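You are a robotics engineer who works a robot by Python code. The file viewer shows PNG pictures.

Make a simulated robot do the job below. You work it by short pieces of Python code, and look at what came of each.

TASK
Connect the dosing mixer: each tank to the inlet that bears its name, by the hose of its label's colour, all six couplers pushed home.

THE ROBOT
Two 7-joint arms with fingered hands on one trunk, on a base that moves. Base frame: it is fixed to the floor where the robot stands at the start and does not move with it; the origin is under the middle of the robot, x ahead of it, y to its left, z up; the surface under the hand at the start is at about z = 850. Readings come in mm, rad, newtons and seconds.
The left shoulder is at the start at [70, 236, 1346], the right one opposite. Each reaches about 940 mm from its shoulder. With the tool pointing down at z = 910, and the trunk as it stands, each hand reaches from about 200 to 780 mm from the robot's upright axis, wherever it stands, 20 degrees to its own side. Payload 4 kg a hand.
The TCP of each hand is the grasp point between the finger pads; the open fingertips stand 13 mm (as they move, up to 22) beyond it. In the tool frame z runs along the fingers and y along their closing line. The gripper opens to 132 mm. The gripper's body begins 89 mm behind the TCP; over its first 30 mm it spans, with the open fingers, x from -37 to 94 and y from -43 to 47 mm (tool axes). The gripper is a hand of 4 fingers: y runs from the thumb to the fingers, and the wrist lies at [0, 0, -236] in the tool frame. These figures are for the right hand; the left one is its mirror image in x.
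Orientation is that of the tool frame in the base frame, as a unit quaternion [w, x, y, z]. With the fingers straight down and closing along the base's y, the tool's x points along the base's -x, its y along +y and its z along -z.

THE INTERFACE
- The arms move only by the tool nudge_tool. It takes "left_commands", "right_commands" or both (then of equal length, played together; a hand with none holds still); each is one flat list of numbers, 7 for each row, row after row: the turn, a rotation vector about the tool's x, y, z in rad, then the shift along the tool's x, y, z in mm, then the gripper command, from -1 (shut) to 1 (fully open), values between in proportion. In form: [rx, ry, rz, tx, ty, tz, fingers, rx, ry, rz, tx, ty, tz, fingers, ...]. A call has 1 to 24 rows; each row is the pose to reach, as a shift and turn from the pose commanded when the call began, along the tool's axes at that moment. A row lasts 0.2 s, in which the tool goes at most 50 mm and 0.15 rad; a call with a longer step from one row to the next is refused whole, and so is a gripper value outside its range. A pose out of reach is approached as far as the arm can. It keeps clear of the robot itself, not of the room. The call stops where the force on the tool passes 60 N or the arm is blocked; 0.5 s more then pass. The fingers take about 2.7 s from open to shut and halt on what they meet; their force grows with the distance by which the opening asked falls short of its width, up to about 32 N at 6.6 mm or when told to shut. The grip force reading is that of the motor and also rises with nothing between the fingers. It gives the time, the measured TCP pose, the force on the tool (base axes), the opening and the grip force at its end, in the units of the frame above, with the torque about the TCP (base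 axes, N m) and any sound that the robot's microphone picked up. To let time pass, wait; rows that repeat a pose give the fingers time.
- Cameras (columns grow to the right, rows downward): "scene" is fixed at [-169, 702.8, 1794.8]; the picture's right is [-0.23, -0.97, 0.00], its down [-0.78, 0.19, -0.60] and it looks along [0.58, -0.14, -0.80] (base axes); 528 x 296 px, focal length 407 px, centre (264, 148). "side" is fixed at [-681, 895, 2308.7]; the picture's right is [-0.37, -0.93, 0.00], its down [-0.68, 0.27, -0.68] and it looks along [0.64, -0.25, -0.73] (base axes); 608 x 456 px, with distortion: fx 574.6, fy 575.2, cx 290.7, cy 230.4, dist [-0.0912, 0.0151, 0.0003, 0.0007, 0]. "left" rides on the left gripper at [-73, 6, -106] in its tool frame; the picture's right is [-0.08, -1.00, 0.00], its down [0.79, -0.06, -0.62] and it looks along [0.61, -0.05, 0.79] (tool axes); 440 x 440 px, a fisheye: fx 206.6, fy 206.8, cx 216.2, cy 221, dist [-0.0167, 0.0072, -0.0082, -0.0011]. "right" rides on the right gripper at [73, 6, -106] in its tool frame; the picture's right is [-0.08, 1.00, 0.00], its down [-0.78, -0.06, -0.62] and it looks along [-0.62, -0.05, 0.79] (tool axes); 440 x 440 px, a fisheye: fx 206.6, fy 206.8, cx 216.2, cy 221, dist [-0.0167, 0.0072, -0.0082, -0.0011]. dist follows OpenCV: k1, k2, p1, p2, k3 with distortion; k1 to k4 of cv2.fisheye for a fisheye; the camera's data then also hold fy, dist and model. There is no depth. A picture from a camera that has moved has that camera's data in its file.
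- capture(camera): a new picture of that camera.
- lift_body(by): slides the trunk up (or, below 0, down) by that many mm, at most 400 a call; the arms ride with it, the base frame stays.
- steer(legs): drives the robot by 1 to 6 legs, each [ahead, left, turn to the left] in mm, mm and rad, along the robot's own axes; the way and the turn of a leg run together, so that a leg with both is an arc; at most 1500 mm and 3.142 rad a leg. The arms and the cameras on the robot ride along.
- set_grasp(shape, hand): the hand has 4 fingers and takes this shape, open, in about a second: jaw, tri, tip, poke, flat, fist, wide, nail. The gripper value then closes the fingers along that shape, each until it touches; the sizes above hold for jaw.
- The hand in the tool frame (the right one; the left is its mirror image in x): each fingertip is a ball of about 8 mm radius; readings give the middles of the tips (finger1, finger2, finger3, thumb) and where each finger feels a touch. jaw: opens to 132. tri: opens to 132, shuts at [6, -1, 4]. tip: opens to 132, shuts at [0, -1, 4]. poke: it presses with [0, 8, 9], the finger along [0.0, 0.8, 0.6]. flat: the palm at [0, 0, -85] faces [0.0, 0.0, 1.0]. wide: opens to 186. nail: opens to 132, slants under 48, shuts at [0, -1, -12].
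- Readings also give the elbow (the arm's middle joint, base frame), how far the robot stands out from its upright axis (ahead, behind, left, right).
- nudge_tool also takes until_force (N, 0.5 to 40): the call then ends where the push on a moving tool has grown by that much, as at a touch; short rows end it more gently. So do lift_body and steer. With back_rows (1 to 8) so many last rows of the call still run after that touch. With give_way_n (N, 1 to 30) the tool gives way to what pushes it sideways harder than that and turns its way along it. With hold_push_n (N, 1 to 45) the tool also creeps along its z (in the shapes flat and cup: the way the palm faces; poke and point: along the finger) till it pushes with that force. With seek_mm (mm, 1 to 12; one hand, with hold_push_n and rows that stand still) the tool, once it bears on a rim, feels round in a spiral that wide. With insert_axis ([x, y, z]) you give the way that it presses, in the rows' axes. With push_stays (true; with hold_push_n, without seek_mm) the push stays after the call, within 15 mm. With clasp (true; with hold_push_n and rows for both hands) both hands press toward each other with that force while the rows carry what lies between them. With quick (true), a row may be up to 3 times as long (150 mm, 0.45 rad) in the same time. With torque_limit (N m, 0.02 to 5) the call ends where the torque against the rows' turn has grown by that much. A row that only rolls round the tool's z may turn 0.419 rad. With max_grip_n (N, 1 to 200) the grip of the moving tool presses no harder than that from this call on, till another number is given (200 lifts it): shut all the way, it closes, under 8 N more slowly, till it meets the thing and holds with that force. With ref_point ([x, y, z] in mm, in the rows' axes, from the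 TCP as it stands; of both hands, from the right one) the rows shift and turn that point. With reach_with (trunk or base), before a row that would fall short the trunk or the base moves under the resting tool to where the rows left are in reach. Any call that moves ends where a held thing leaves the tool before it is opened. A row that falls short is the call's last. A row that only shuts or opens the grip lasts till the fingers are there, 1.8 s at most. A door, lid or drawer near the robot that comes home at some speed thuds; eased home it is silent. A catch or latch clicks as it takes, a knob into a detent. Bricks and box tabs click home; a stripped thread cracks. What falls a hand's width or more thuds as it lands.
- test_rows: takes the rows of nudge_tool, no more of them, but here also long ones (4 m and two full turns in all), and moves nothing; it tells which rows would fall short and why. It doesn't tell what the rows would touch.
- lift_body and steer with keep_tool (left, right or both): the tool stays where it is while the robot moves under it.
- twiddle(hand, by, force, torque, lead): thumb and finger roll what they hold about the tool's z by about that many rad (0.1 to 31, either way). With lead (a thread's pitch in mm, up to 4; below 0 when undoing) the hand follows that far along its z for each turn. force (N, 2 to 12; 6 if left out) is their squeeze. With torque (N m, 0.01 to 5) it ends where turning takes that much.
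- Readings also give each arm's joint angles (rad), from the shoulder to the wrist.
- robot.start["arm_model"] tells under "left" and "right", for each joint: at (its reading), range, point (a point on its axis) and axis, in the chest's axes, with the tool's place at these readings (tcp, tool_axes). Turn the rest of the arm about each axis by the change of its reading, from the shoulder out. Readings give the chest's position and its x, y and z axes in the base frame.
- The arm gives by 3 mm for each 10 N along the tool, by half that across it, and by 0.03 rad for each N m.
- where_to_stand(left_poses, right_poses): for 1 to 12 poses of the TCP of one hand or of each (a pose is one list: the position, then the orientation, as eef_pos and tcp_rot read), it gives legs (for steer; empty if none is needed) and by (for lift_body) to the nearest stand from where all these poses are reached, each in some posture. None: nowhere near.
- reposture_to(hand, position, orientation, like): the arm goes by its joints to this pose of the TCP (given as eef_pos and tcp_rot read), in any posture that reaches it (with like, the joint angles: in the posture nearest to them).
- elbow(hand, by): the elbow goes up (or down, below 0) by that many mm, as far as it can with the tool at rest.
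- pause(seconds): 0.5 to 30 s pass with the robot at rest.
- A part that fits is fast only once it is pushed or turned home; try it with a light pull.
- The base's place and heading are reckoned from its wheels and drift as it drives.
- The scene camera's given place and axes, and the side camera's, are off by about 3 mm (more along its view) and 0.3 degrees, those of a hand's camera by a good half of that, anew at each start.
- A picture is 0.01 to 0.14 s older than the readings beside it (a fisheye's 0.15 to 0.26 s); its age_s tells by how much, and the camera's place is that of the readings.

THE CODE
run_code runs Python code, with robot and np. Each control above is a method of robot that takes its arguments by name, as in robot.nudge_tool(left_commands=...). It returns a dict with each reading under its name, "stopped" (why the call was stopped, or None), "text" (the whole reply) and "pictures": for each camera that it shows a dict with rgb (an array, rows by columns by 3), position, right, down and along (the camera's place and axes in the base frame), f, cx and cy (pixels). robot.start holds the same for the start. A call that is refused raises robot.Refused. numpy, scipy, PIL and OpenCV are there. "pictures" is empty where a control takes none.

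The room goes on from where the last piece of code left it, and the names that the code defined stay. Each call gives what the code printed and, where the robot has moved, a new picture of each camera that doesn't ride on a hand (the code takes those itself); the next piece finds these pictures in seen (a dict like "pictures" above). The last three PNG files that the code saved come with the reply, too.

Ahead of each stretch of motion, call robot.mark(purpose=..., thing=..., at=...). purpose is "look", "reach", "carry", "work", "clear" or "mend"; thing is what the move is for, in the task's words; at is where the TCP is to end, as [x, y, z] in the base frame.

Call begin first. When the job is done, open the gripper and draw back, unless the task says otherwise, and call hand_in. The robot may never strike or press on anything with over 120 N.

Request:
begin()

```text
The code runs in /workdir/runs/start0.
time_s: 0.0
left_eef_pos: [349.0, 438.1, 1294.0]
left_tcp_rot: [-0.001, 0.0, 1.0, -0.001]
left_contact_force: [-0.7, 0.6, 0.1]
left_wrist_torque: [0.01, 0.03, 0.04]
left_gripper_width: 132.0
left_grasp_force: 0.1
left_shape: jaw
left_fingertips: [[-22.8, 74.2, 4.4], [0.3, 73.9, 4.7], [22.6, 73.6, 4.7], [-0.5, -75.9, 4.1]]
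left_joint angles: [0.216, 2.435, 0.009, 2.093, -1.292, 0.852, -2.587]
left_elbow: [45.3, 459.8, 1611.8]
right_eef_pos: [409.4, 35.0, 1340.3]
right_tcp_rot: [-0.001, 0.0, 1.0, -0.001]
right_contact_force: [0.4, 0.6, -1.1]
right_wrist_torque: [-0.01, -0.02, 0.01]
right_gripper_width: 132.2
right_grasp_force: 0.1
right_shape: jaw
right_fingertips: [[23.3, 73.5, 6.0], [-0.3, 73.3, 5.0], [-23.1, 73.9, 5.2], [-0.2, -75.2, 4.4]]
right_joint angles: [2.492, 0.098, -1.728, 1.634, -1.461, 0.909, 1.513]
right_elbow: [286.4, -240.1, 1622.4]
trunk travel left (down, up): [-825.0, 115.0]
robot x, y, heading: [-0.2, -2.3, -0.002]
stands out: [456.0, 288.0, 544.0, 304.0]
chest position: [2.2, 1.7, 1345.2]
chest axes: [[1.0, 0.0, -0.0023], [0.0, 1.0, -0.0016], [0.0023, 0.0016, 1.0]]
at 0 s; pictures: scene, side
```

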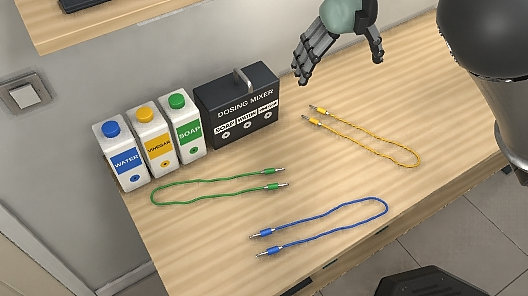

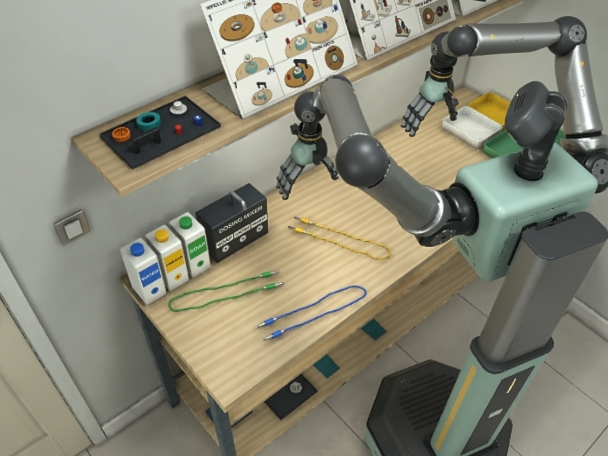

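```python
import numpy as np, cv2, json
from PIL import Image
print(robot.start.keys())
print(robot.start['pictures'].keys())
for k,v in robot.start['pictures'].items():
    print(k,{a:(b if a!='rgb' else b.shape) for a,b in v.items()})
print(robot.start['arm_model'])
P={}
for c in ['scene','side','left','right']:
    r=robot.capture(camera=c)
    P[c]=r['pictures'][c]
    print(c,{a:(b if a!='rgb' else b.shape) for a,b in P[c].items()})
def save(p,name,box=None,s=3):
    im=Image.fromarray(p['rgb'].astype(np.uint8))
    if box: im=im.crop(box)
    im=im.resize((int(im.width*s),int(im.height*s)),Image.BICUBIC)
    im.save(name)
save(P['scene'],'scene.png',(70,40,440,280),4)
save(P['left'],'left.png',None,2)
save(P['right'],'right.png',None,2)
```

```text
dict_keys(['stopped', 'text', 'time_s', 'left_eef_pos', 'left_tcp_rot', 'left_contact_force', 'left_wrist_torque', 'left_gripper_width', 'left_grasp_force', 'left_shape', 'left_fingertips', 'left_joint angles', 'left_elbow', 'right_eef_pos', 'right_tcp_rot', 'right_contact_force', 'right_wrist_torque', 'right_gripper_width', 'right_grasp_force', 'right_shape', 'right_fingertips', 'right_joint angles', 'right_elbow', 'trunk travel left (down, up)', 'robot x, y, heading', 'stands out', 'chest position', 'chest axes', 'pictures', 'arm_model'])
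dict_keys(['scene', 'right', 'left', 'side'])
scene {'position': array([-169. ,  702.8, 1794.8]), 'right': array([-0.2347, -0.9721,  0.    ]), 'down': array([-0.7784,  0.1879, -0.599 ]), 'along': array([ 0.5823, -0.1406, -0.8007]), 'f': 406.6, 'cx': 264.0, 'cy': 148.0, 'age_s': 0.037, 'rgb': (296, 528, 3)}
right {'position': array([ 337.3,   42.5, 1445.9]), 'right': array([ 7.77e-02,  9.97e-01, -2.00e-04]), 'down': array([ 0.7851, -0.0611,  0.6164]), 'along': array([ 0.6144, -0.048 , -0.7875]), 'f': 206.6, 'cx': 216.2, 'cy': 221.0, 'fy': 206.8, 'dist': array([-0.0167,  0.0072, -0.0082, -0.0011]), 'model': 'fisheye', 'age_s': 0.217, 'rgb': (440, 440, 3)}
left {'position': array([ 423. ,  444.3, 1399.4]), 'right': array([ 7.79e-02, -9.97e-01,  7.00e-04]), 'down': array([-0.7846, -0.0608,  0.617 ]), 'along': array([-0.6151, -0.0486, -0.787 ]), 'f': 206.6, 'cx': 216.2, 'cy': 221.0, 'fy': 206.8, 'dist': array([-0.0167,  0.0072, -0.0082, -0.0011]), 'model': 'fisheye', 'age_s': 0.166, 'rgb': (440, 440, 3)}
side {'position': array([-681. ,  895. , 2308.7]), 'right': array([-0.3689, -0.9295,  0.    ]), 'down': array([-0.6779,  0.2691, -0.6842]), 'along': array([ 0.6359, -0.2524, -0.7293]), 'f': 574.6, 'cx': 290.7, 'cy': 230.4, 'fy': 575.2, 'dist': array([-0.0912,  0.0151,  0.0003,  0.0007,  0.    ]), 'model': 'radial', 'age_s': 0.042, 'rgb': (456, 608, 3)}
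{'left': {'at': [0.21572, 2.43421, 0.0089, 2.09317, -1.29224, 0.85172, -2.58728], 'range': [[-1.15192, 2.96706], [-0.40143, 2.56563], [-2.56563, 2.56563], [0.03491, 2.51327], [-1.46608, 1.46608], [-2.00713, 2.00713], [-3.00197, 3.00197]], 'point': [[66.9, 160.1, 0.7], [66.9, 233.3, 0.8], [49.8, 300.9, 78.3], [40.4, 458.4, 265.9], [311.0, 383.5, 239.6], [342.2, 433.8, 188.1], [342.4, 434.0, 133.1]], 'axis': [[0.0, -1.0, -0.0016], [0.9763, -0.0003, 0.2162], [0.1644, -0.6486, -0.7432], [0.1492, 0.7611, -0.6312], [-0.344, -0.5585, -0.7548], [-0.8502, 0.5264, -0.002], [-0.0035, -0.002, 1.0]], 'slides': [False, False, False, False, False, False, False], 'tcp': [343.1, 434.3, -48.2], 'tool_axes': [[-1.0, 0.0001, -0.0035], [0.0001, 1.0, 0.002], [0.0035, 0.002, -1.0]]}, 'right': {'at': [2.49216, 0.09791, -1.7277, 1.63363, -1.46014, 0.90967, 1.5132], 'range': [[-1.15192, 2.96706], [-0.40143, 2.56563], [-2.56563, 2.56563], [0.03491, 2.51327], [-1.46608, 1.46608], [-2.00713, 2.00713], [-3.00197, 3.00197]], 'point': [[66.9, -164.4, 0.2], [66.9, -237.7, 0.0], [129.5, -248.0, 82.8], [281.1, -241.3, 275.3], [340.8, 34.2, 281.8], [402.8, 30.7, 233.8], [403.0, 30.8, 178.8]], 'axis': [[0.0, -1.0, -0.0016], [0.7978, 0.001, -0.6029], [0.6, -0.0991, 0.7938], [-0.7788, 0.1544, 0.608], [0.6104, -0.0371, 0.7913], [0.0579, 0.9983, 0.0021], [0.0033, 0.0019, -1.0]], 'slides': [False, False, False, False, False, False, False], 'tcp': [403.6, 31.2, -2.5], 'tool_axes': [[-1.0, 0.0004, -0.0033], [0.0004, 1.0, 0.0019], [0.0033, 0.0019, -1.0]]}}
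scene {'position': array([-169. ,  702.8, 1794.8]), 'right': array([-0.2347, -0.9721,  0.    ]), 'down': array([-0.7784,  0.1879, -0.599 ]), 'along': array([ 0.5823, -0.1406, -0.8007]), 'f': 406.6, 'cx': 264.0, 'cy': 148.0, 'age_s': 0.037, 'rgb': (296, 528, 3)}
side {'position': array([-681. ,  895. , 2308.7]), 'right': array([-0.3689, -0.9295,  0.    ]), 'down': array([-0.6779,  0.2691, -0.6842]), 'along': array([ 0.6359, -0.2524, -0.7293]), 'f': 574.6, 'cx': 290.7, 'cy': 230.4, 'fy': 575.2, 'dist': array([-0.0912,  0.0151,  0.0003,  0.0007,  0.    ]), 'model': 'radial', 'age_s': 0.042, 'rgb': (456, 608, 3)}
left {'position': array([ 423. ,  444.3, 1399.4]), 'right': array([ 7.79e-02, -9.97e-01,  7.00e-04]), 'down': array([-0.7846, -0.0608,  0.617 ]), 'along': array([-0.6151, -0.0486, -0.787 ]), 'f': 206.6, 'cx': 216.2, 'cy': 221.0, 'fy': 206.8, 'dist': array([-0.0167,  0.0072, -0.0082, -0.0011]), 'model': 'fisheye', 'age_s': 0.166, 'rgb': (440, 440, 3)}
right {'position': array([ 337.3,   42.5, 1445.9]), 'right': array([ 7.77e-02,  9.97e-01, -2.00e-04]), 'down': array([ 0.7851, -0.0611,  0.6164]), 'along': array([ 0.6144, -0.048 , -0.7875]), 'f': 206.6, 'cx': 216.2, 'cy': 221.0, 'fy': 206.8, 'dist': array([-0.0167,  0.0072, -0.0082, -0.0011]), 'model': 'fisheye', 'age_s': 0.217, 'rgb': (440, 440, 3)}
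at 0 s; pictures: scene.png, left.png, right.png
```

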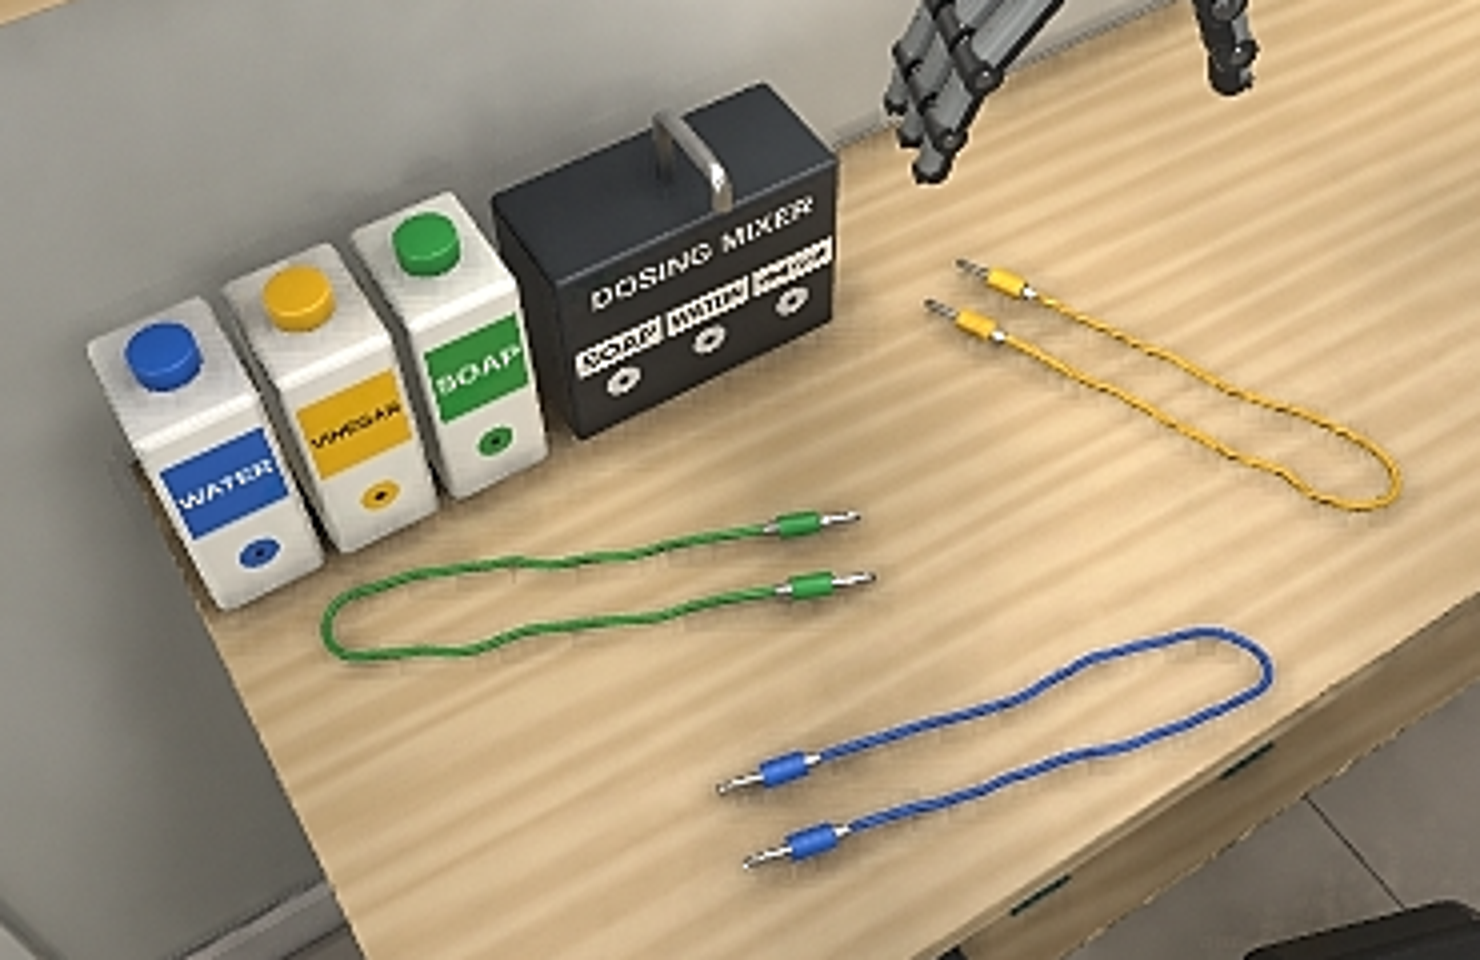

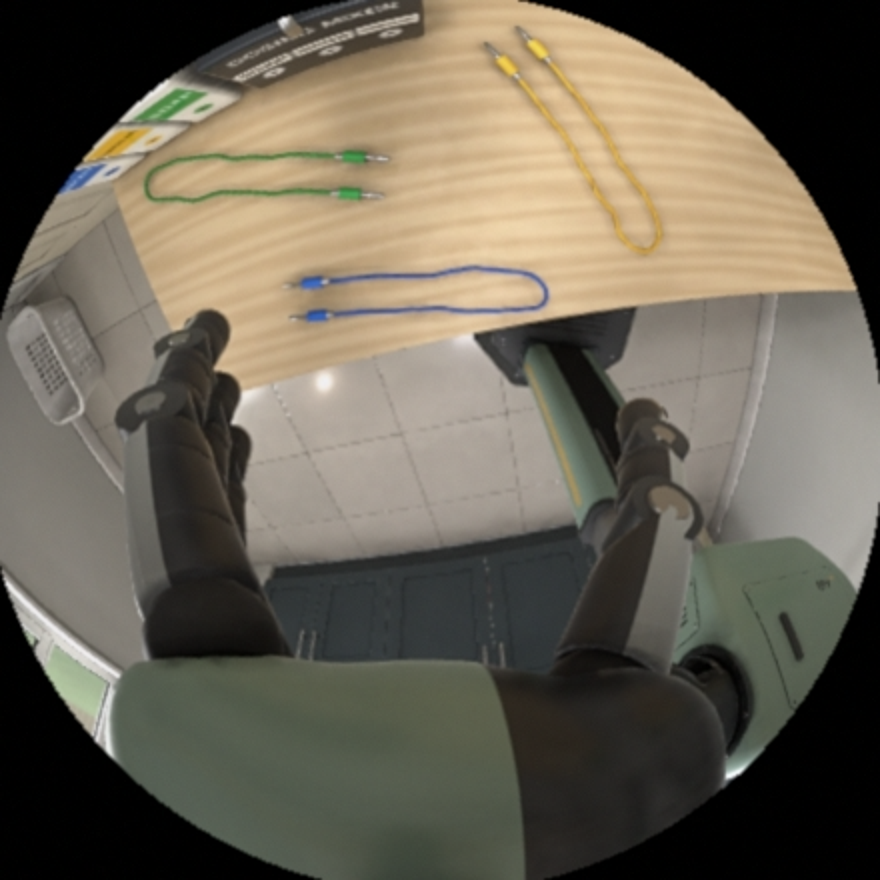

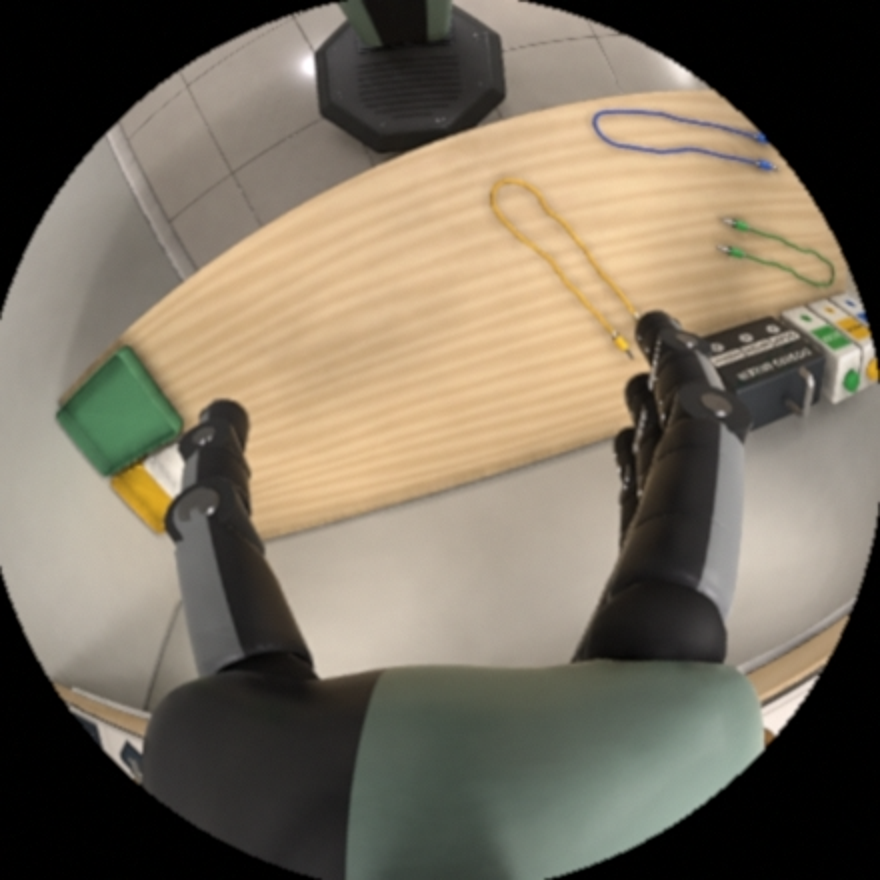

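```python
from scipy.spatial.transform import Rotation as Rot
from scipy.optimize import least_squares
def Kmat(p): return np.array([[p['f'],0,p['cx']],[0,p.get('fy',p['f']),p['cy']],[0,0,1.]])
def Rc(p):
    R=np.array([p['right'],p['down'],p['along']],float)
    u,s,vt=np.linalg.svd(R); return u@vt
def proj(p,X):
    X=np.atleast_2d(np.array(X,float)); c=(X-p['position'])@Rc(p).T
    m=p.get('model')
    if m=='fisheye':
        r=np.hypot(c[:,0],c[:,1]); th=np.arctan2(r,c[:,2]); k=p['dist']
        td=th*(1+k[0]*th**2+k[1]*th**4+k[2]*th**6+k[3]*th**8)
        x=c[:,0]/np.maximum(r,1e-9)*td; y=c[:,1]/np.maximum(r,1e-9)*td
    else:
        x=c[:,0]/c[:,2]; y=c[:,1]/c[:,2]
        if m=='radial':
            k1,k2,p1,p2,k3=p['dist']; r2=x*x+y*y; g=1+k1*r2+k2*r2**2+k3*r2**3
            x,y=x*g+2*p1*x*y+p2*(r2+2*x*x), y*g+p1*(r2+2*y*y)+2*p2*x*y
    return np.stack([p['f']*x+p['cx'],p.get('fy',p['f'])*y+p['cy']],1)
def ray(p,uv):
    x=(uv[0]-p['cx'])/p['f']; y=(uv[1]-p['cy'])/p.get('fy',p['f']); m=p.get('model')
    if m=='fisheye':
        td=np.hypot(x,y); k=p['dist']; th=td
        for i in range(30): th=td/(1+k[0]*th**2+k[1]*th**4+k[2]*th**6+k[3]*th**8)
        d=np.array([x/max(td,1e-9)*np.sin(th),y/max(td,1e-9)*np.sin(th),np.cos(th)])
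    elif m=='radial':
        q=cv2.undistortPoints(np.array([[uv]],float),Kmat(p),np.array(p['dist'],float))[0,0]; d=np.array([q[0],q[1],1])
    else: d=np.array([x,y,1.])
    d=Rc(p).T@d; return d/np.linalg.norm(d)
def onz(p,uv,z):
    d=ray(p,uv); return p['position']+d*(z-p['position'][2])/d[2]
def tri(obs):
    A=np.zeros((3,3));b=np.zeros(3)
    for p,uv in obs:
        d=ray(p,uv);M=np.eye(3)-np.outer(d,d);A+=M;b+=M@p['position']
    X=np.linalg.solve(A,b)
    X=least_squares(lambda X:np.concatenate([proj(p,X)[0]-uv for p,uv in obs]),X).x
    return X,[np.round(proj(p,X)[0]-uv,1) for p,uv in obs]
def zoom(p,name,box,s=8,step=10,marks=None):
    from PIL import ImageDraw
    im=Image.fromarray(p['rgb'].astype(np.uint8)).crop(box)
    im=im.resize((int(im.width*s),int(im.height*s)),Image.BICUBIC)
    d=ImageDraw.Draw(im)
    for u in range((box[0]//step+1)*step,box[2],step):
        x=(u-box[0]+.5)*s; d.line([(x,0),(x,8)],fill=(255,0,0)); d.text((x+2,8),str(u),fill=(255,0,0))
    for v in range((box[1]//step+1)*step,box[3],step):
        y=(v-box[1]+.5)*s; d.line([(0,y),(8,y)],fill=(255,0,0)); d.text((10,y-5),str(v),fill=(255,0,0))
    if marks is not None:
        for u,v in marks:
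            x=(u-box[0]+.5)*s;y=(v-box[1]+.5)*s
            d.line([(x-5,y),(x+5,y)],fill=(255,0,255));d.line([(x,y-5),(x,y+5)],fill=(255,0,255))
    if name: im.save(name)
    return im
np.set_printoptions(precision=2,suppress=True,linewidth=150)
zoom(P['scene'],'a.png',(85,55,295,205),7)
zoom(P['side'],'b.png',(110,175,320,350),6)
save(P['side'],'c.png',None,2.2)
```

```text
at 0 s; pictures: a.png, b.png, c.png
```

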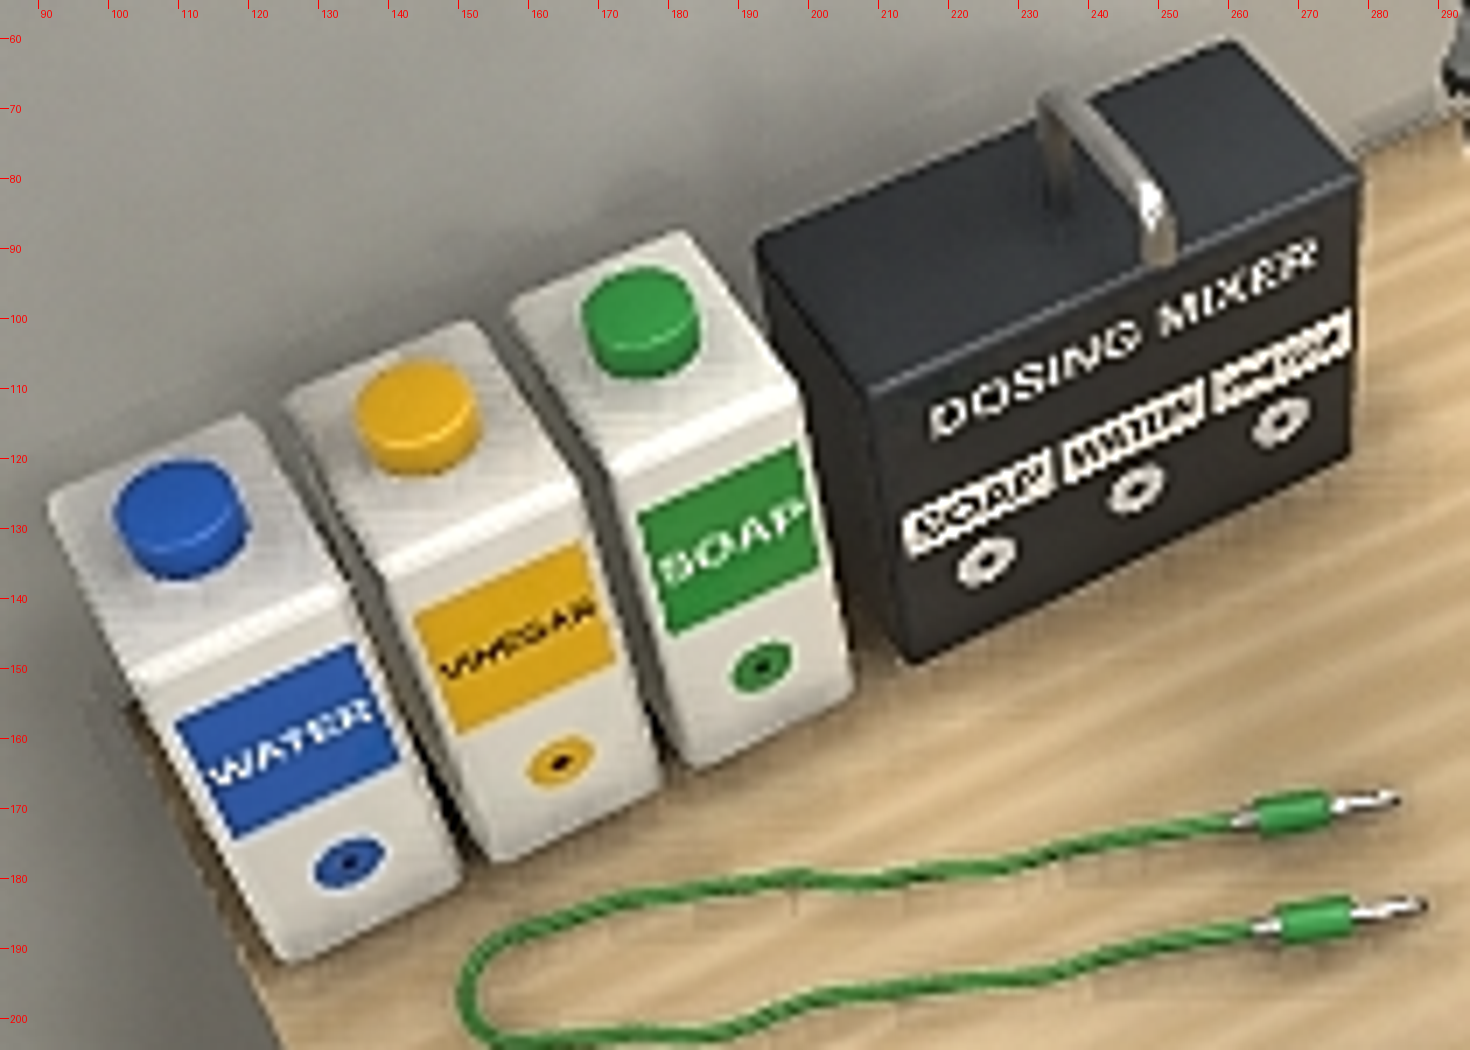

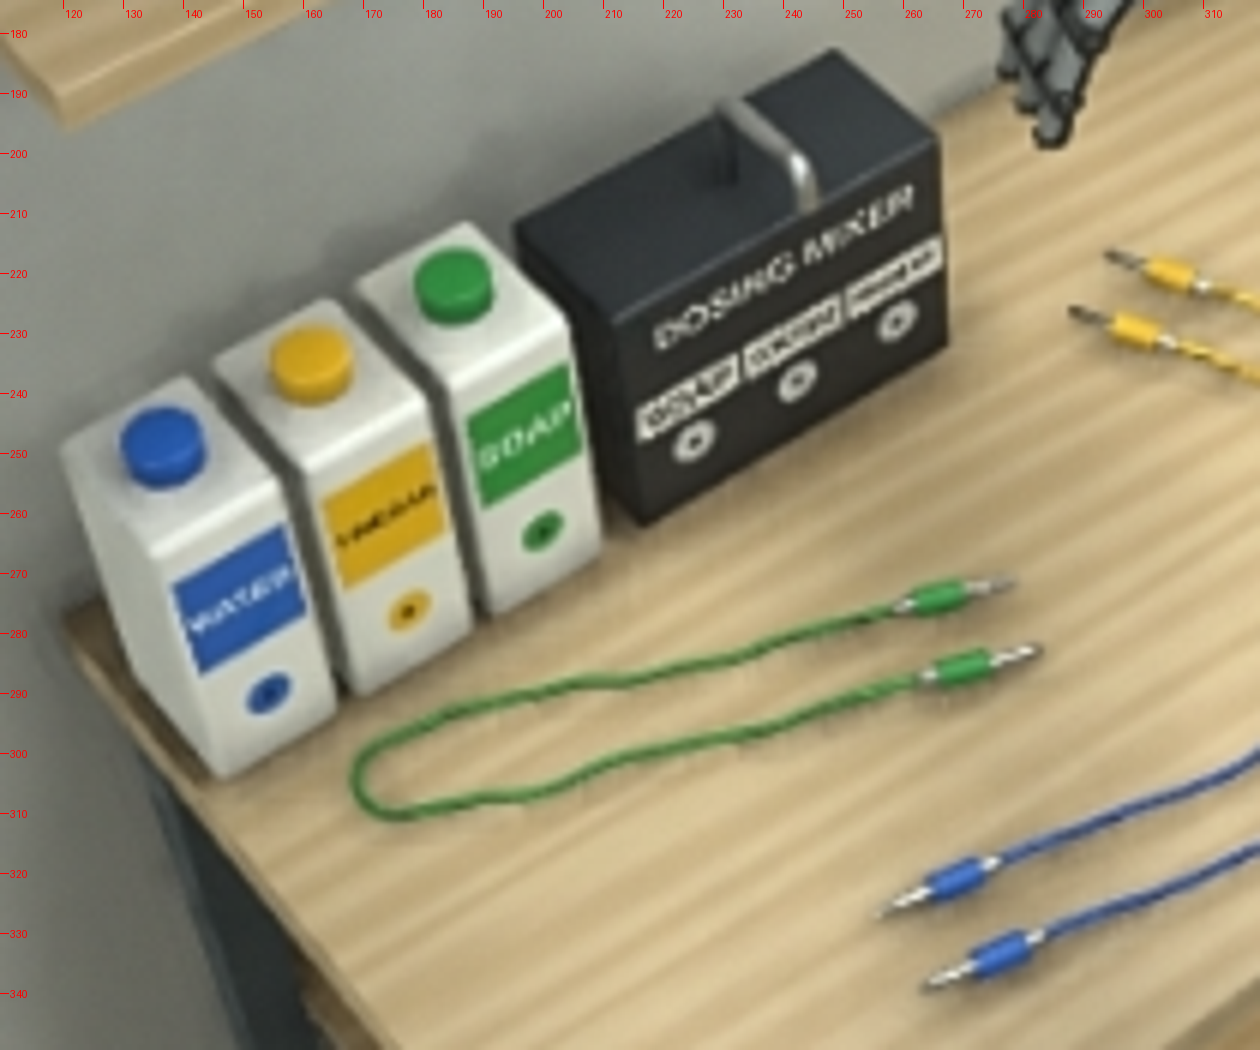

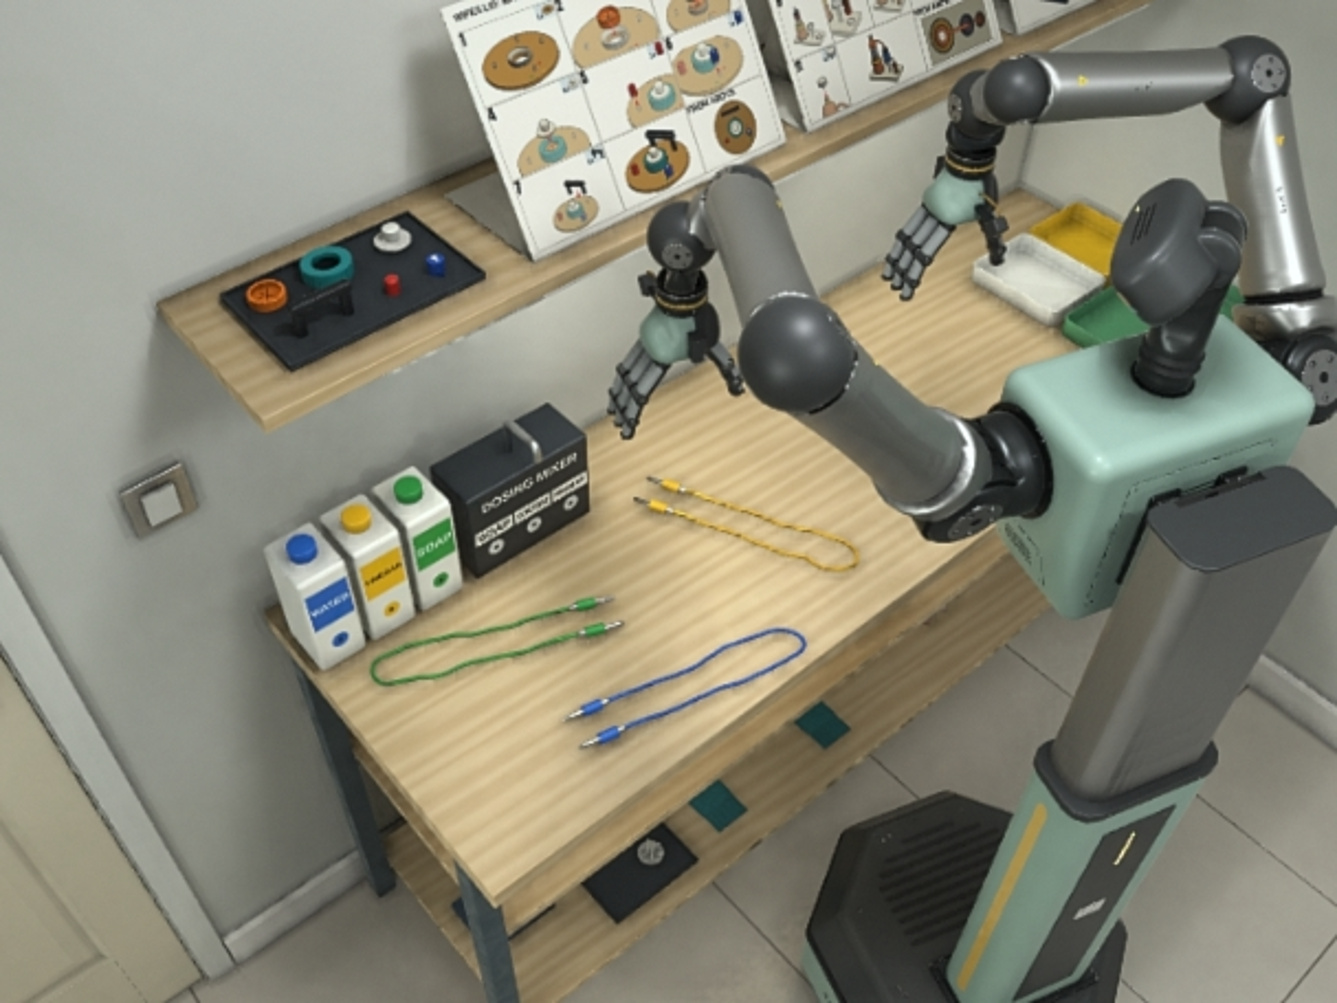

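```python
zoom(P['left'],'a.png',(25,0,290,170),5.5)
zoom(P['right'],'b.png',(290,40,440,220),6)
zoom(P['scene'],'c.png',(235,90,430,270),6)
```

```text
at 0 s; pictures: a.png, b.png, c.png
```

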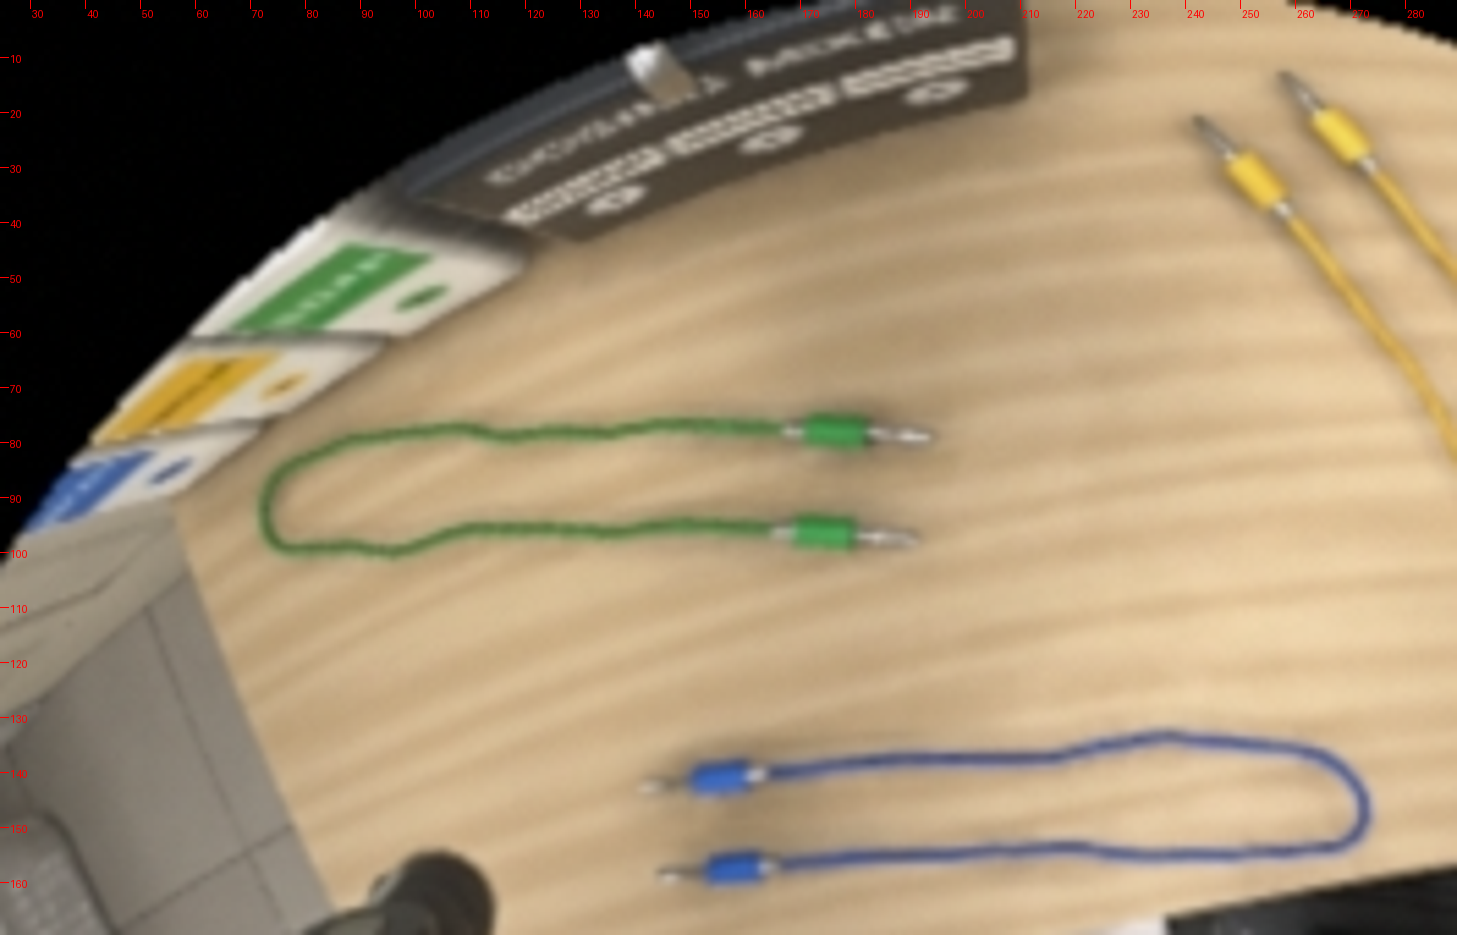

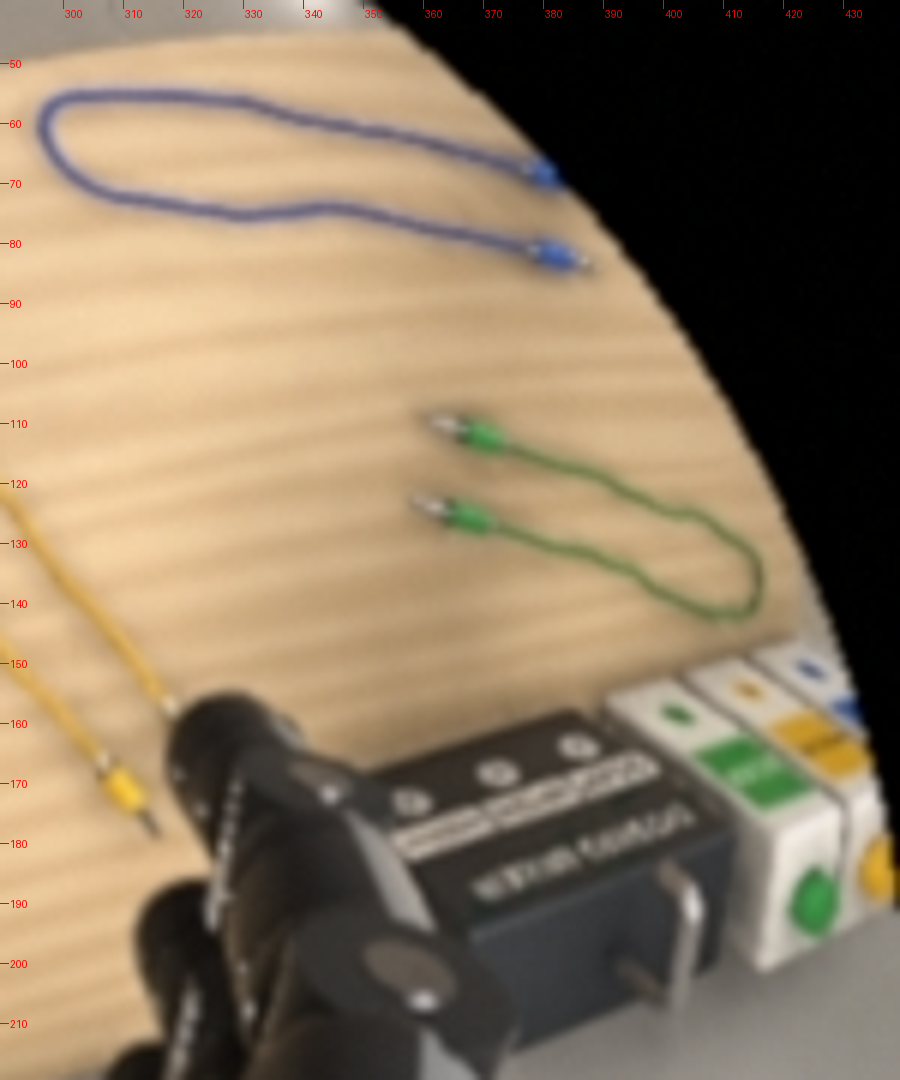

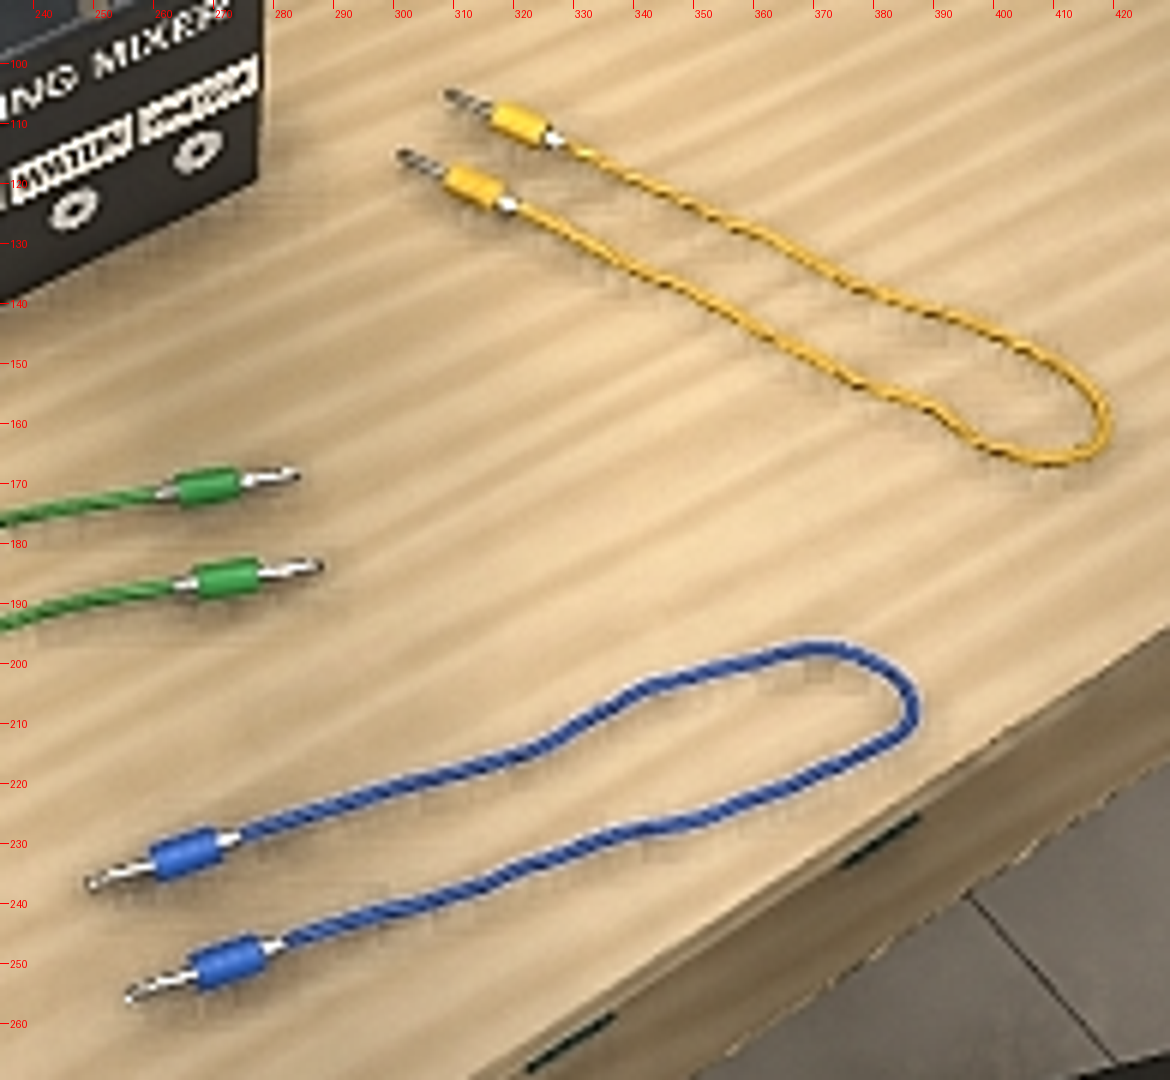

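```python
def Z(box,s): return lambda x,y:np.array([box[0]+x/s-.5,box[1]+y/s-.5])
sa=Z((85,55),7); sb=Z((110,175),6); la=Z((25,0),5.5); rb=Z((290,40),6); sc=Z((235,90),6); sd=Z((0,0),2.2)
S,D,L,R_=P['scene'],P['side'],P['left'],P['right']
OBS={
'tW':[(S,sa(349,862)),(D,sb(269,694)),(L,la(171,472)),(R_,rb(810,670))],
'tV':[(S,sa(560,762)),(D,sb(409,611)),(L,la(284,386)),(R_,rb(749,690))],
'tS':[(S,sa(761,666)),(D,sb(542,531)),(L,la(421,298)),(R_,rb(678,714))],
'mS':[(S,sa(986,560)),(D,sb(694,441)),(L,la(615,199)),(R_,rb(578,746))],
'mW':[(S,sa(1135,488)),(D,sb(797,381)),(L,la(771,139)),(R_,rb(499,773))],
'mV':[(S,sa(1280,420)),(D,sb(897,321)),(L,la(936,91)),(R_,rb(411,802))],
'g1':[(S,sc(207,486)),(D,sb(938,597)),(L,la(836,432)),(R_,rb(469,517))],
'g2':[(S,sc(226,578)),(D,sb(962,667)),(L,la(824,533)),(R_,rb(484,436))],
'g1t':[(S,sc(300,473)),(D,sb(1016,581)),(L,la(934,437))],
'g2t':[(S,sc(324,566)),(D,sb(1043,650)),(L,la(920,540))],
'b1':[(S,sc(186,855)),(D,sb(955,880)),(L,la(722,778)),(R_,rb(555,255))],
'b2':[(S,sc(227,963)),(D,sb(1001,954)),(L,la(735,869))],
'b1t':[(S,sc(84,884)),(D,sb(876,915)),(L,la(638,788))],
'b2t':[(S,sc(124,996)),(D,sb(921,989)),(L,la(655,876))],
'y1':[(S,sc(474,187)),(D,sb(1135,331)),(L,la(1256,181))],
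'y2':[(S,sc(519,122)),(D,sb(1169,274)),(L,la(1341,134)),(R_,rb(125,788))],
'y1t':[(S,sc(397,153)),(D,sb(1068,311)),(L,la(1194,117))],
'y2t':[(S,sc(444,92)),(D,sb(1104,254)),(L,la(1281,72)),(R_,rb(158,836))],
'mix_bl':[(S,sa(912,666)),(D,sb(642,528)),(L,la(580,243)),(R_,rb(575,709))],
'mix_br':[(S,sa(1351,456)),(D,sb(949,345)),(L,la(1029,97))],
'mix_tl':[(S,sa(870,392)),(D,sb(613,320)),(R_,rb(737,826))],
'mix_tr':[(S,sa(1360,174)),(D,sb(940,136))],
'capS':[(S,sa(640,310)),(D,sb(454,277)),(R_,rb(818,903))],
}
X0={}
for k,o in OBS.items():
    X,e=tri(o);X0[k]=X;print(k,X,e)
for nm,uv in dict(shelfcorner=sd(265,420),shelfback=sd(157,302)).items():
    print(nm,[onz(D,uv,z) for z in (1200,1300,1400)])
for uv in [sd(497,893),sd(265,612),sd(1000,530),sd(1020,187)]: print(onz(D,uv,850))
print(tri([(S,np.array([40,48.])),(D,sd(265,420))]))
```

```text
tW [470.37 894.85 896.63] [array([ 1. , -0.4]), array([-1.2,  0.4]), array([0.2, 0.7]), array([-0.2,  0.5])]
tV [497.12 813.94 897.05] [array([ 1. , -0.4]), array([-1.2,  0.3]), array([0.2, 0.7]), array([-0.2,  0.6])]
tS [524.   733.44 897.65] [array([ 0.8, -0.3]), array([-1. ,  0.2]), array([0.2, 0.7]), array([-0.2,  0.7])]
mS [555.43 638.48 897.75] [array([ 0.6, -0.2]), array([-0.9,  0.2]), array([0.3, 0.8]), array([-0.1,  0.8])]
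mW [577.47 571.9  898.  ] [array([0.7, 0. ]), array([-0.9, -0. ]), array([0. , 0.7]), array([-0.2,  0.7])]
mV [598.97 505.32 898.94] [array([ 0.6, -0. ]), array([-0.9,  0. ]), array([0. , 0.7]), array([-0.2,  0.8])]
g1 [434.71 542.01 857.57] [array([ 0.3, -0.3]), array([-0.9,  0.2]), array([0.3, 0.8]), array([-0.3,  0.6])]
g2 [385.06 545.9  857.33] [array([ 0.2, -0.4]), array([-0.8,  0.3]), array([0.3, 0.9]), array([-0.4,  0.6])]
g1t [434.05 497.66 852.68] [array([ 0.2, -0.1]), array([-1. ,  0.1]), array([0.5, 0.3])]
g2t [383.13 500.98 853.12] [array([ 0. , -0.3]), array([-0.9,  0.3]), array([0.6, 0.4])]
b1 [260.18 595.81 855.95] [array([-0.2, -0.7]), array([-0.8,  0.4]), array([0.6, 1. ]), array([-0.6,  0.2])]
b2 [210.77 590.25 854.44] [array([-0. , -0.7]), array([-1. ,  0.7]), array([0.9, 0.6])]
b1t [256.36 639.92 855.88] [array([-0.1, -0.3]), array([-1. ,  0.1]), array([1. , 0.6])]
b2t [206.5  634.14 855.07] [array([-0. , -0.7]), array([-1.1,  0.5]), array([1.1, 0.7])]
y1 [579.77 366.88 855.26] [array([ 0.1, -0. ]), array([-0.5,  0.1]), array([0.2, 0.1])]
y2 [612.52 332.15 858.94] [array([0.2, 0.2]), array([-0.6, -0.1]), array([0. , 0.6]), array([-0.1,  0.6])]
y1t [611.34 396.94 853.68] [array([0.4, 0.1]), array([-0.8, -0.1]), array([0.1, 0.1])]
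y2t [644.73 360.88 855.03] [array([0.6, 0.2]), array([-0.7,  0.1]), array([-0. ,  0.4]), array([0. , 0.6])]
mix_bl [546.83 674.76 849.68] [array([ 0.6, -0.4]), array([-0.7,  0.1]), array([-0.2,  0.6]), array([-0.6,  0.3])]
mix_br [615.88 469.56 847.95] [array([ 0.4, -0.2]), array([-0.8,  0.1]), array([0.3, 0.3])]
mix_tl [ 542.55  674.11 1019.21] [array([0.8, 0.5]), array([-0.5,  0.4]), array([0.5, 1. ])]
mix_tr [ 476.9   512.55 1153.5 ] [array([0. , 0.2]), array([-0. , -0.2])]
capS [ 568.74  748.34 1054.1 ] [array([1.1, 0.4]), array([-0.9,  0.5]), array([0.6, 1. ])]
shelfcorner [array([ 611.32,  907.18, 1200.  ]), array([ 494.76,  906.08, 1300.  ]), array([ 378.19,  904.98, 1400.  ])]
shelfback [array([ 923.77, 1011.51, 1200.  ]), array([ 779.03, 1001.  , 1300.  ]), array([ 634.29,  990.49, 1400.  ])]
[ 48.82 797.13 850.  ]
[600.12 985.38 850.  ]
[ 339.22 -115.88  850.  ]
[1159.34 -698.23  850.  ]
(array([ 357.13,  905.45, 1415.11]), [array([ 0.1, -0.6]), array([-0.,  1.])])
at 0 s; pictures: none, as the robot has not moved
```

```python
pp=np.array([X0[k][:2] for k in ['tW','tV','tS','mS','mW','mV']]);c=pp.mean(0);vv=np.linalg.svd(pp-c)[2][0];vv*=np.sign(vv[1])
V=np.array([vv[0],vv[1],0]);U=np.array([vv[1],-vv[0],0]);ZZ=np.array([0,0,1.]);A0=np.arctan2(U[1],U[0]);print(np.degrees(A0))
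def tob(X): X=np.array(X,float);return np.array([X@U,X@V,X[...,2]]).T
def fromb(b): return b[0]*U+b[1]*V+b[2]*ZZ
for k in X0: print(k,tob(X0[k]))
AM=robot.start['arm_model']
def fk(hand,q):
    m=AM[hand];R=np.eye(3);t=np.zeros(3);pts=[]
    for i in range(7):
        p=np.array(m['point'][i]);a=np.array(m['axis'][i]);a=a/np.linalg.norm(a)
        pts.append(R@p+t)
        Ri=Rot.from_rotvec(a*(q[i]-m['at'][i])).as_matrix()
        t=t+R@(p-Ri@p);R=R@Ri
    return R@np.array(m['tcp'])+t,R@np.array(m['tool_axes']).T,np.array(pts)
def toolR(hand,yaw,tilt,roll=0):
    # plug axis a (horizontal, base yaw); camera at the rear; roll>0 lifts the finger side
    a=np.array([np.cos(yaw),np.sin(yaw),0]);z=np.sin(tilt)*a-np.cos(tilt)*ZZ;f=np.cos(tilt)*a+np.sin(tilt)*ZZ
    x=f if hand=='left' else -f
    R=np.stack([x,np.cross(z,x),z],1)
    s=-1 if hand=='left' else 1
    return Rot.from_rotvec(a*roll*s).as_matrix()@R
def ik(hand,p,R,q0,w=0.3):
    rg=np.array(AM[hand]['range']);q0=np.clip(q0,rg[:,0]+.06,rg[:,1]-.06)
    def f(q):
        P_,R2,_=fk(hand,q);return np.r_[P_-p,300*Rot.from_matrix(R2@R.T).as_rotvec(),w*(q-q0)]
    r=least_squares(f,q0,bounds=(rg[:,0]+.05,rg[:,1]-.05));return r.x,np.linalg.norm(r.fun[:6])
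d=np.radians
def evalstand(vb,zc):
    Rb=Rot.from_rotvec([0,0,A0]).as_matrix();C=fromb([0,vb,zc])
    tg={'g1':(583,378,858,-109),'g2':(537,398,858,-111),'b1':(434,484,858,77),'b2':(385,494,858,77),'y1':(665,167,858,25),'y2':(686,123,858,24)}
    for k in ['tW','tV','tS','mS','mW','mV']:
        b=tob(X0[k]);tg[k]=(b[0]-22,b[1],898,0)
    for hand in ['left','right']:
        for k,t in tg.items():
            R=Rb.T@toolR(hand,A0+d(t[3]),d(30));p=Rb.T@(fromb(t[:3])-C)
            q0=np.array([0.8,0.9,-0.9 if hand=='right' else 0.9,1.4,0,0.7,0])
            q,e=ik(hand,p,R,q0);el=fk(hand,q)[2][3]
            print(hand,k,'err %.1f'%e,q,'elbow',np.round(tob(Rb@el+C)))
evalstand(470,1280)
```

```text
18.300299800601252
tW [727.56 701.9  896.63]
tV [727.55 616.68 897.05]
tS [727.8  531.81 897.65]
mS [727.82 431.79 897.75]
mW [727.84 361.66 898.  ]
mV [727.34 291.69 898.94]
g1 [582.92 378.1  857.57]
g2 [536.99 397.38 857.33]
g1t [568.36 336.2  852.68]
g2t [521.06 355.34 853.12]
b1 [434.1  483.98 855.95]
b2 [385.44 494.22 854.44]
b1t [444.33 527.05 855.88]
b2t [395.18 537.23 855.07]
y1 [665.64 166.28 855.26]
y2 [685.83 123.02 858.94]
y1t [705.06 184.9  853.68]
y2t [725.43 140.18 855.03]
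mix_bl [731.05 468.93 849.68]
mix_br [732.17 252.43 847.95]
mix_tl [ 726.78  469.66 1019.21]
mix_tr [ 613.72  336.88 1153.5 ]
capS [ 774.95  531.92 1054.1 ]
left g1 err 0.0 [ 1.2  -0.01 -1.2   0.68 -1.36 -0.01 -1.34] elbow [ 394.  671. 1165.]
left g2 err 0.0 [ 1.08  0.15 -1.12  1.06 -1.41 -0.11 -1.2 ] elbow [ 380.  728. 1130.]
left b1 err 168.2 [-0.23 -0.35 -0.66  1.79  1.42 -0.63 -1.33] elbow [ 18. 566. 964.]
left b2 err 160.4 [-0.45 -0.35 -0.73  1.97  1.42 -0.49 -1.4 ] elbow [-50. 565. 983.]
left y1 err 116.1 [ 0.87 -0.35 -1.11  0.88 -0.34 -1.3   0.26] elbow [ 319.  558. 1089.]
left y2 err 152.4 [ 0.91 -0.35 -1.15  0.86 -0.37 -1.2   0.31] elbow [ 324.  557. 1096.]
left tW err 0.0 [ 0.77  0.46 -0.5   1.37 -1.25 -1.02  0.07] elbow [ 308.  845. 1073.]
left tV err 0.0 [ 0.63  0.14 -0.25  1.4  -1.02 -1.37 -0.32] elbow [ 295.  746. 1021.]
left tS err 0.0 [ 0.67  0.05 -0.43  1.35 -0.77 -1.41 -0.39] elbow [ 305.  709. 1026.]
left mS err 0.0 [ 0.78 -0.07 -0.64  1.17 -0.59 -1.39 -0.35] elbow [ 328.  661. 1054.]
left mW err 0.0 [ 0.88 -0.2  -0.76  0.97 -0.47 -1.33 -0.34] elbow [ 341.  613. 1084.]
left mV err 7.1 [ 1.02 -0.35 -0.88  0.67 -0.5  -1.2  -0.18] elbow [ 349.  561. 1133.]
right g1 err 0.0 [ 1.19 -0.28 -0.26  0.08 -1.38 -1.84  2.09] elbow [ 386.  337. 1185.]
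right g2 err 22.4 [ 1.14 -0.33 -0.15  0.08 -1.42 -1.96  2.21] elbow [ 377.  350. 1171.]
right b1 err 0.0 [ 1.13  0.62 -1.54  1.98 -0.94 -0.35 -0.22] elbow [ 339.   55. 1154.]
right b2 err 0.0 [ 1.09  0.62 -1.55  2.11 -0.96 -0.47 -0.14] elbow [ 334.   56. 1141.]
right y1 err 0.0 [ 1.1   0.93 -1.32  1.47 -0.86 -0.25 -0.1 ] elbow [ 277.  -28. 1181.]
right y2 err 0.0 [ 1.13  0.93 -1.35  1.32 -0.85 -0.15 -0.17] elbow [ 281.  -28. 1188.]
right tW err 44.4 [ 1.01 -0.35 -0.97  0.73 -0.52 -1.14 -0.08] elbow [ 345.  376. 1128.]
right tV err 0.0 [ 1.04 -0.3  -0.89  0.71 -0.65 -1.19 -0.06] elbow [ 358.  358. 1134.]
right tS err 0.0 [ 1.27 -0.06 -1.37  0.9  -1.13 -0.76  0.69] elbow [ 399.  283. 1185.]
right mS err 0.0 [ 1.28  0.23 -1.42  1.19 -1.16 -0.69  0.76] elbow [ 400.  185. 1187.]
right mW err 0.0 [ 1.27  0.4  -1.4   1.32 -1.14 -0.66  0.7 ] elbow [ 385.  125. 1186.]
right mV err 0.0 [ 1.24  0.56 -1.36  1.4  -1.11 -0.62  0.6 ] elbow [ 362.   73. 1186.]
at 0 s; pictures: none, as the robot has not moved
```

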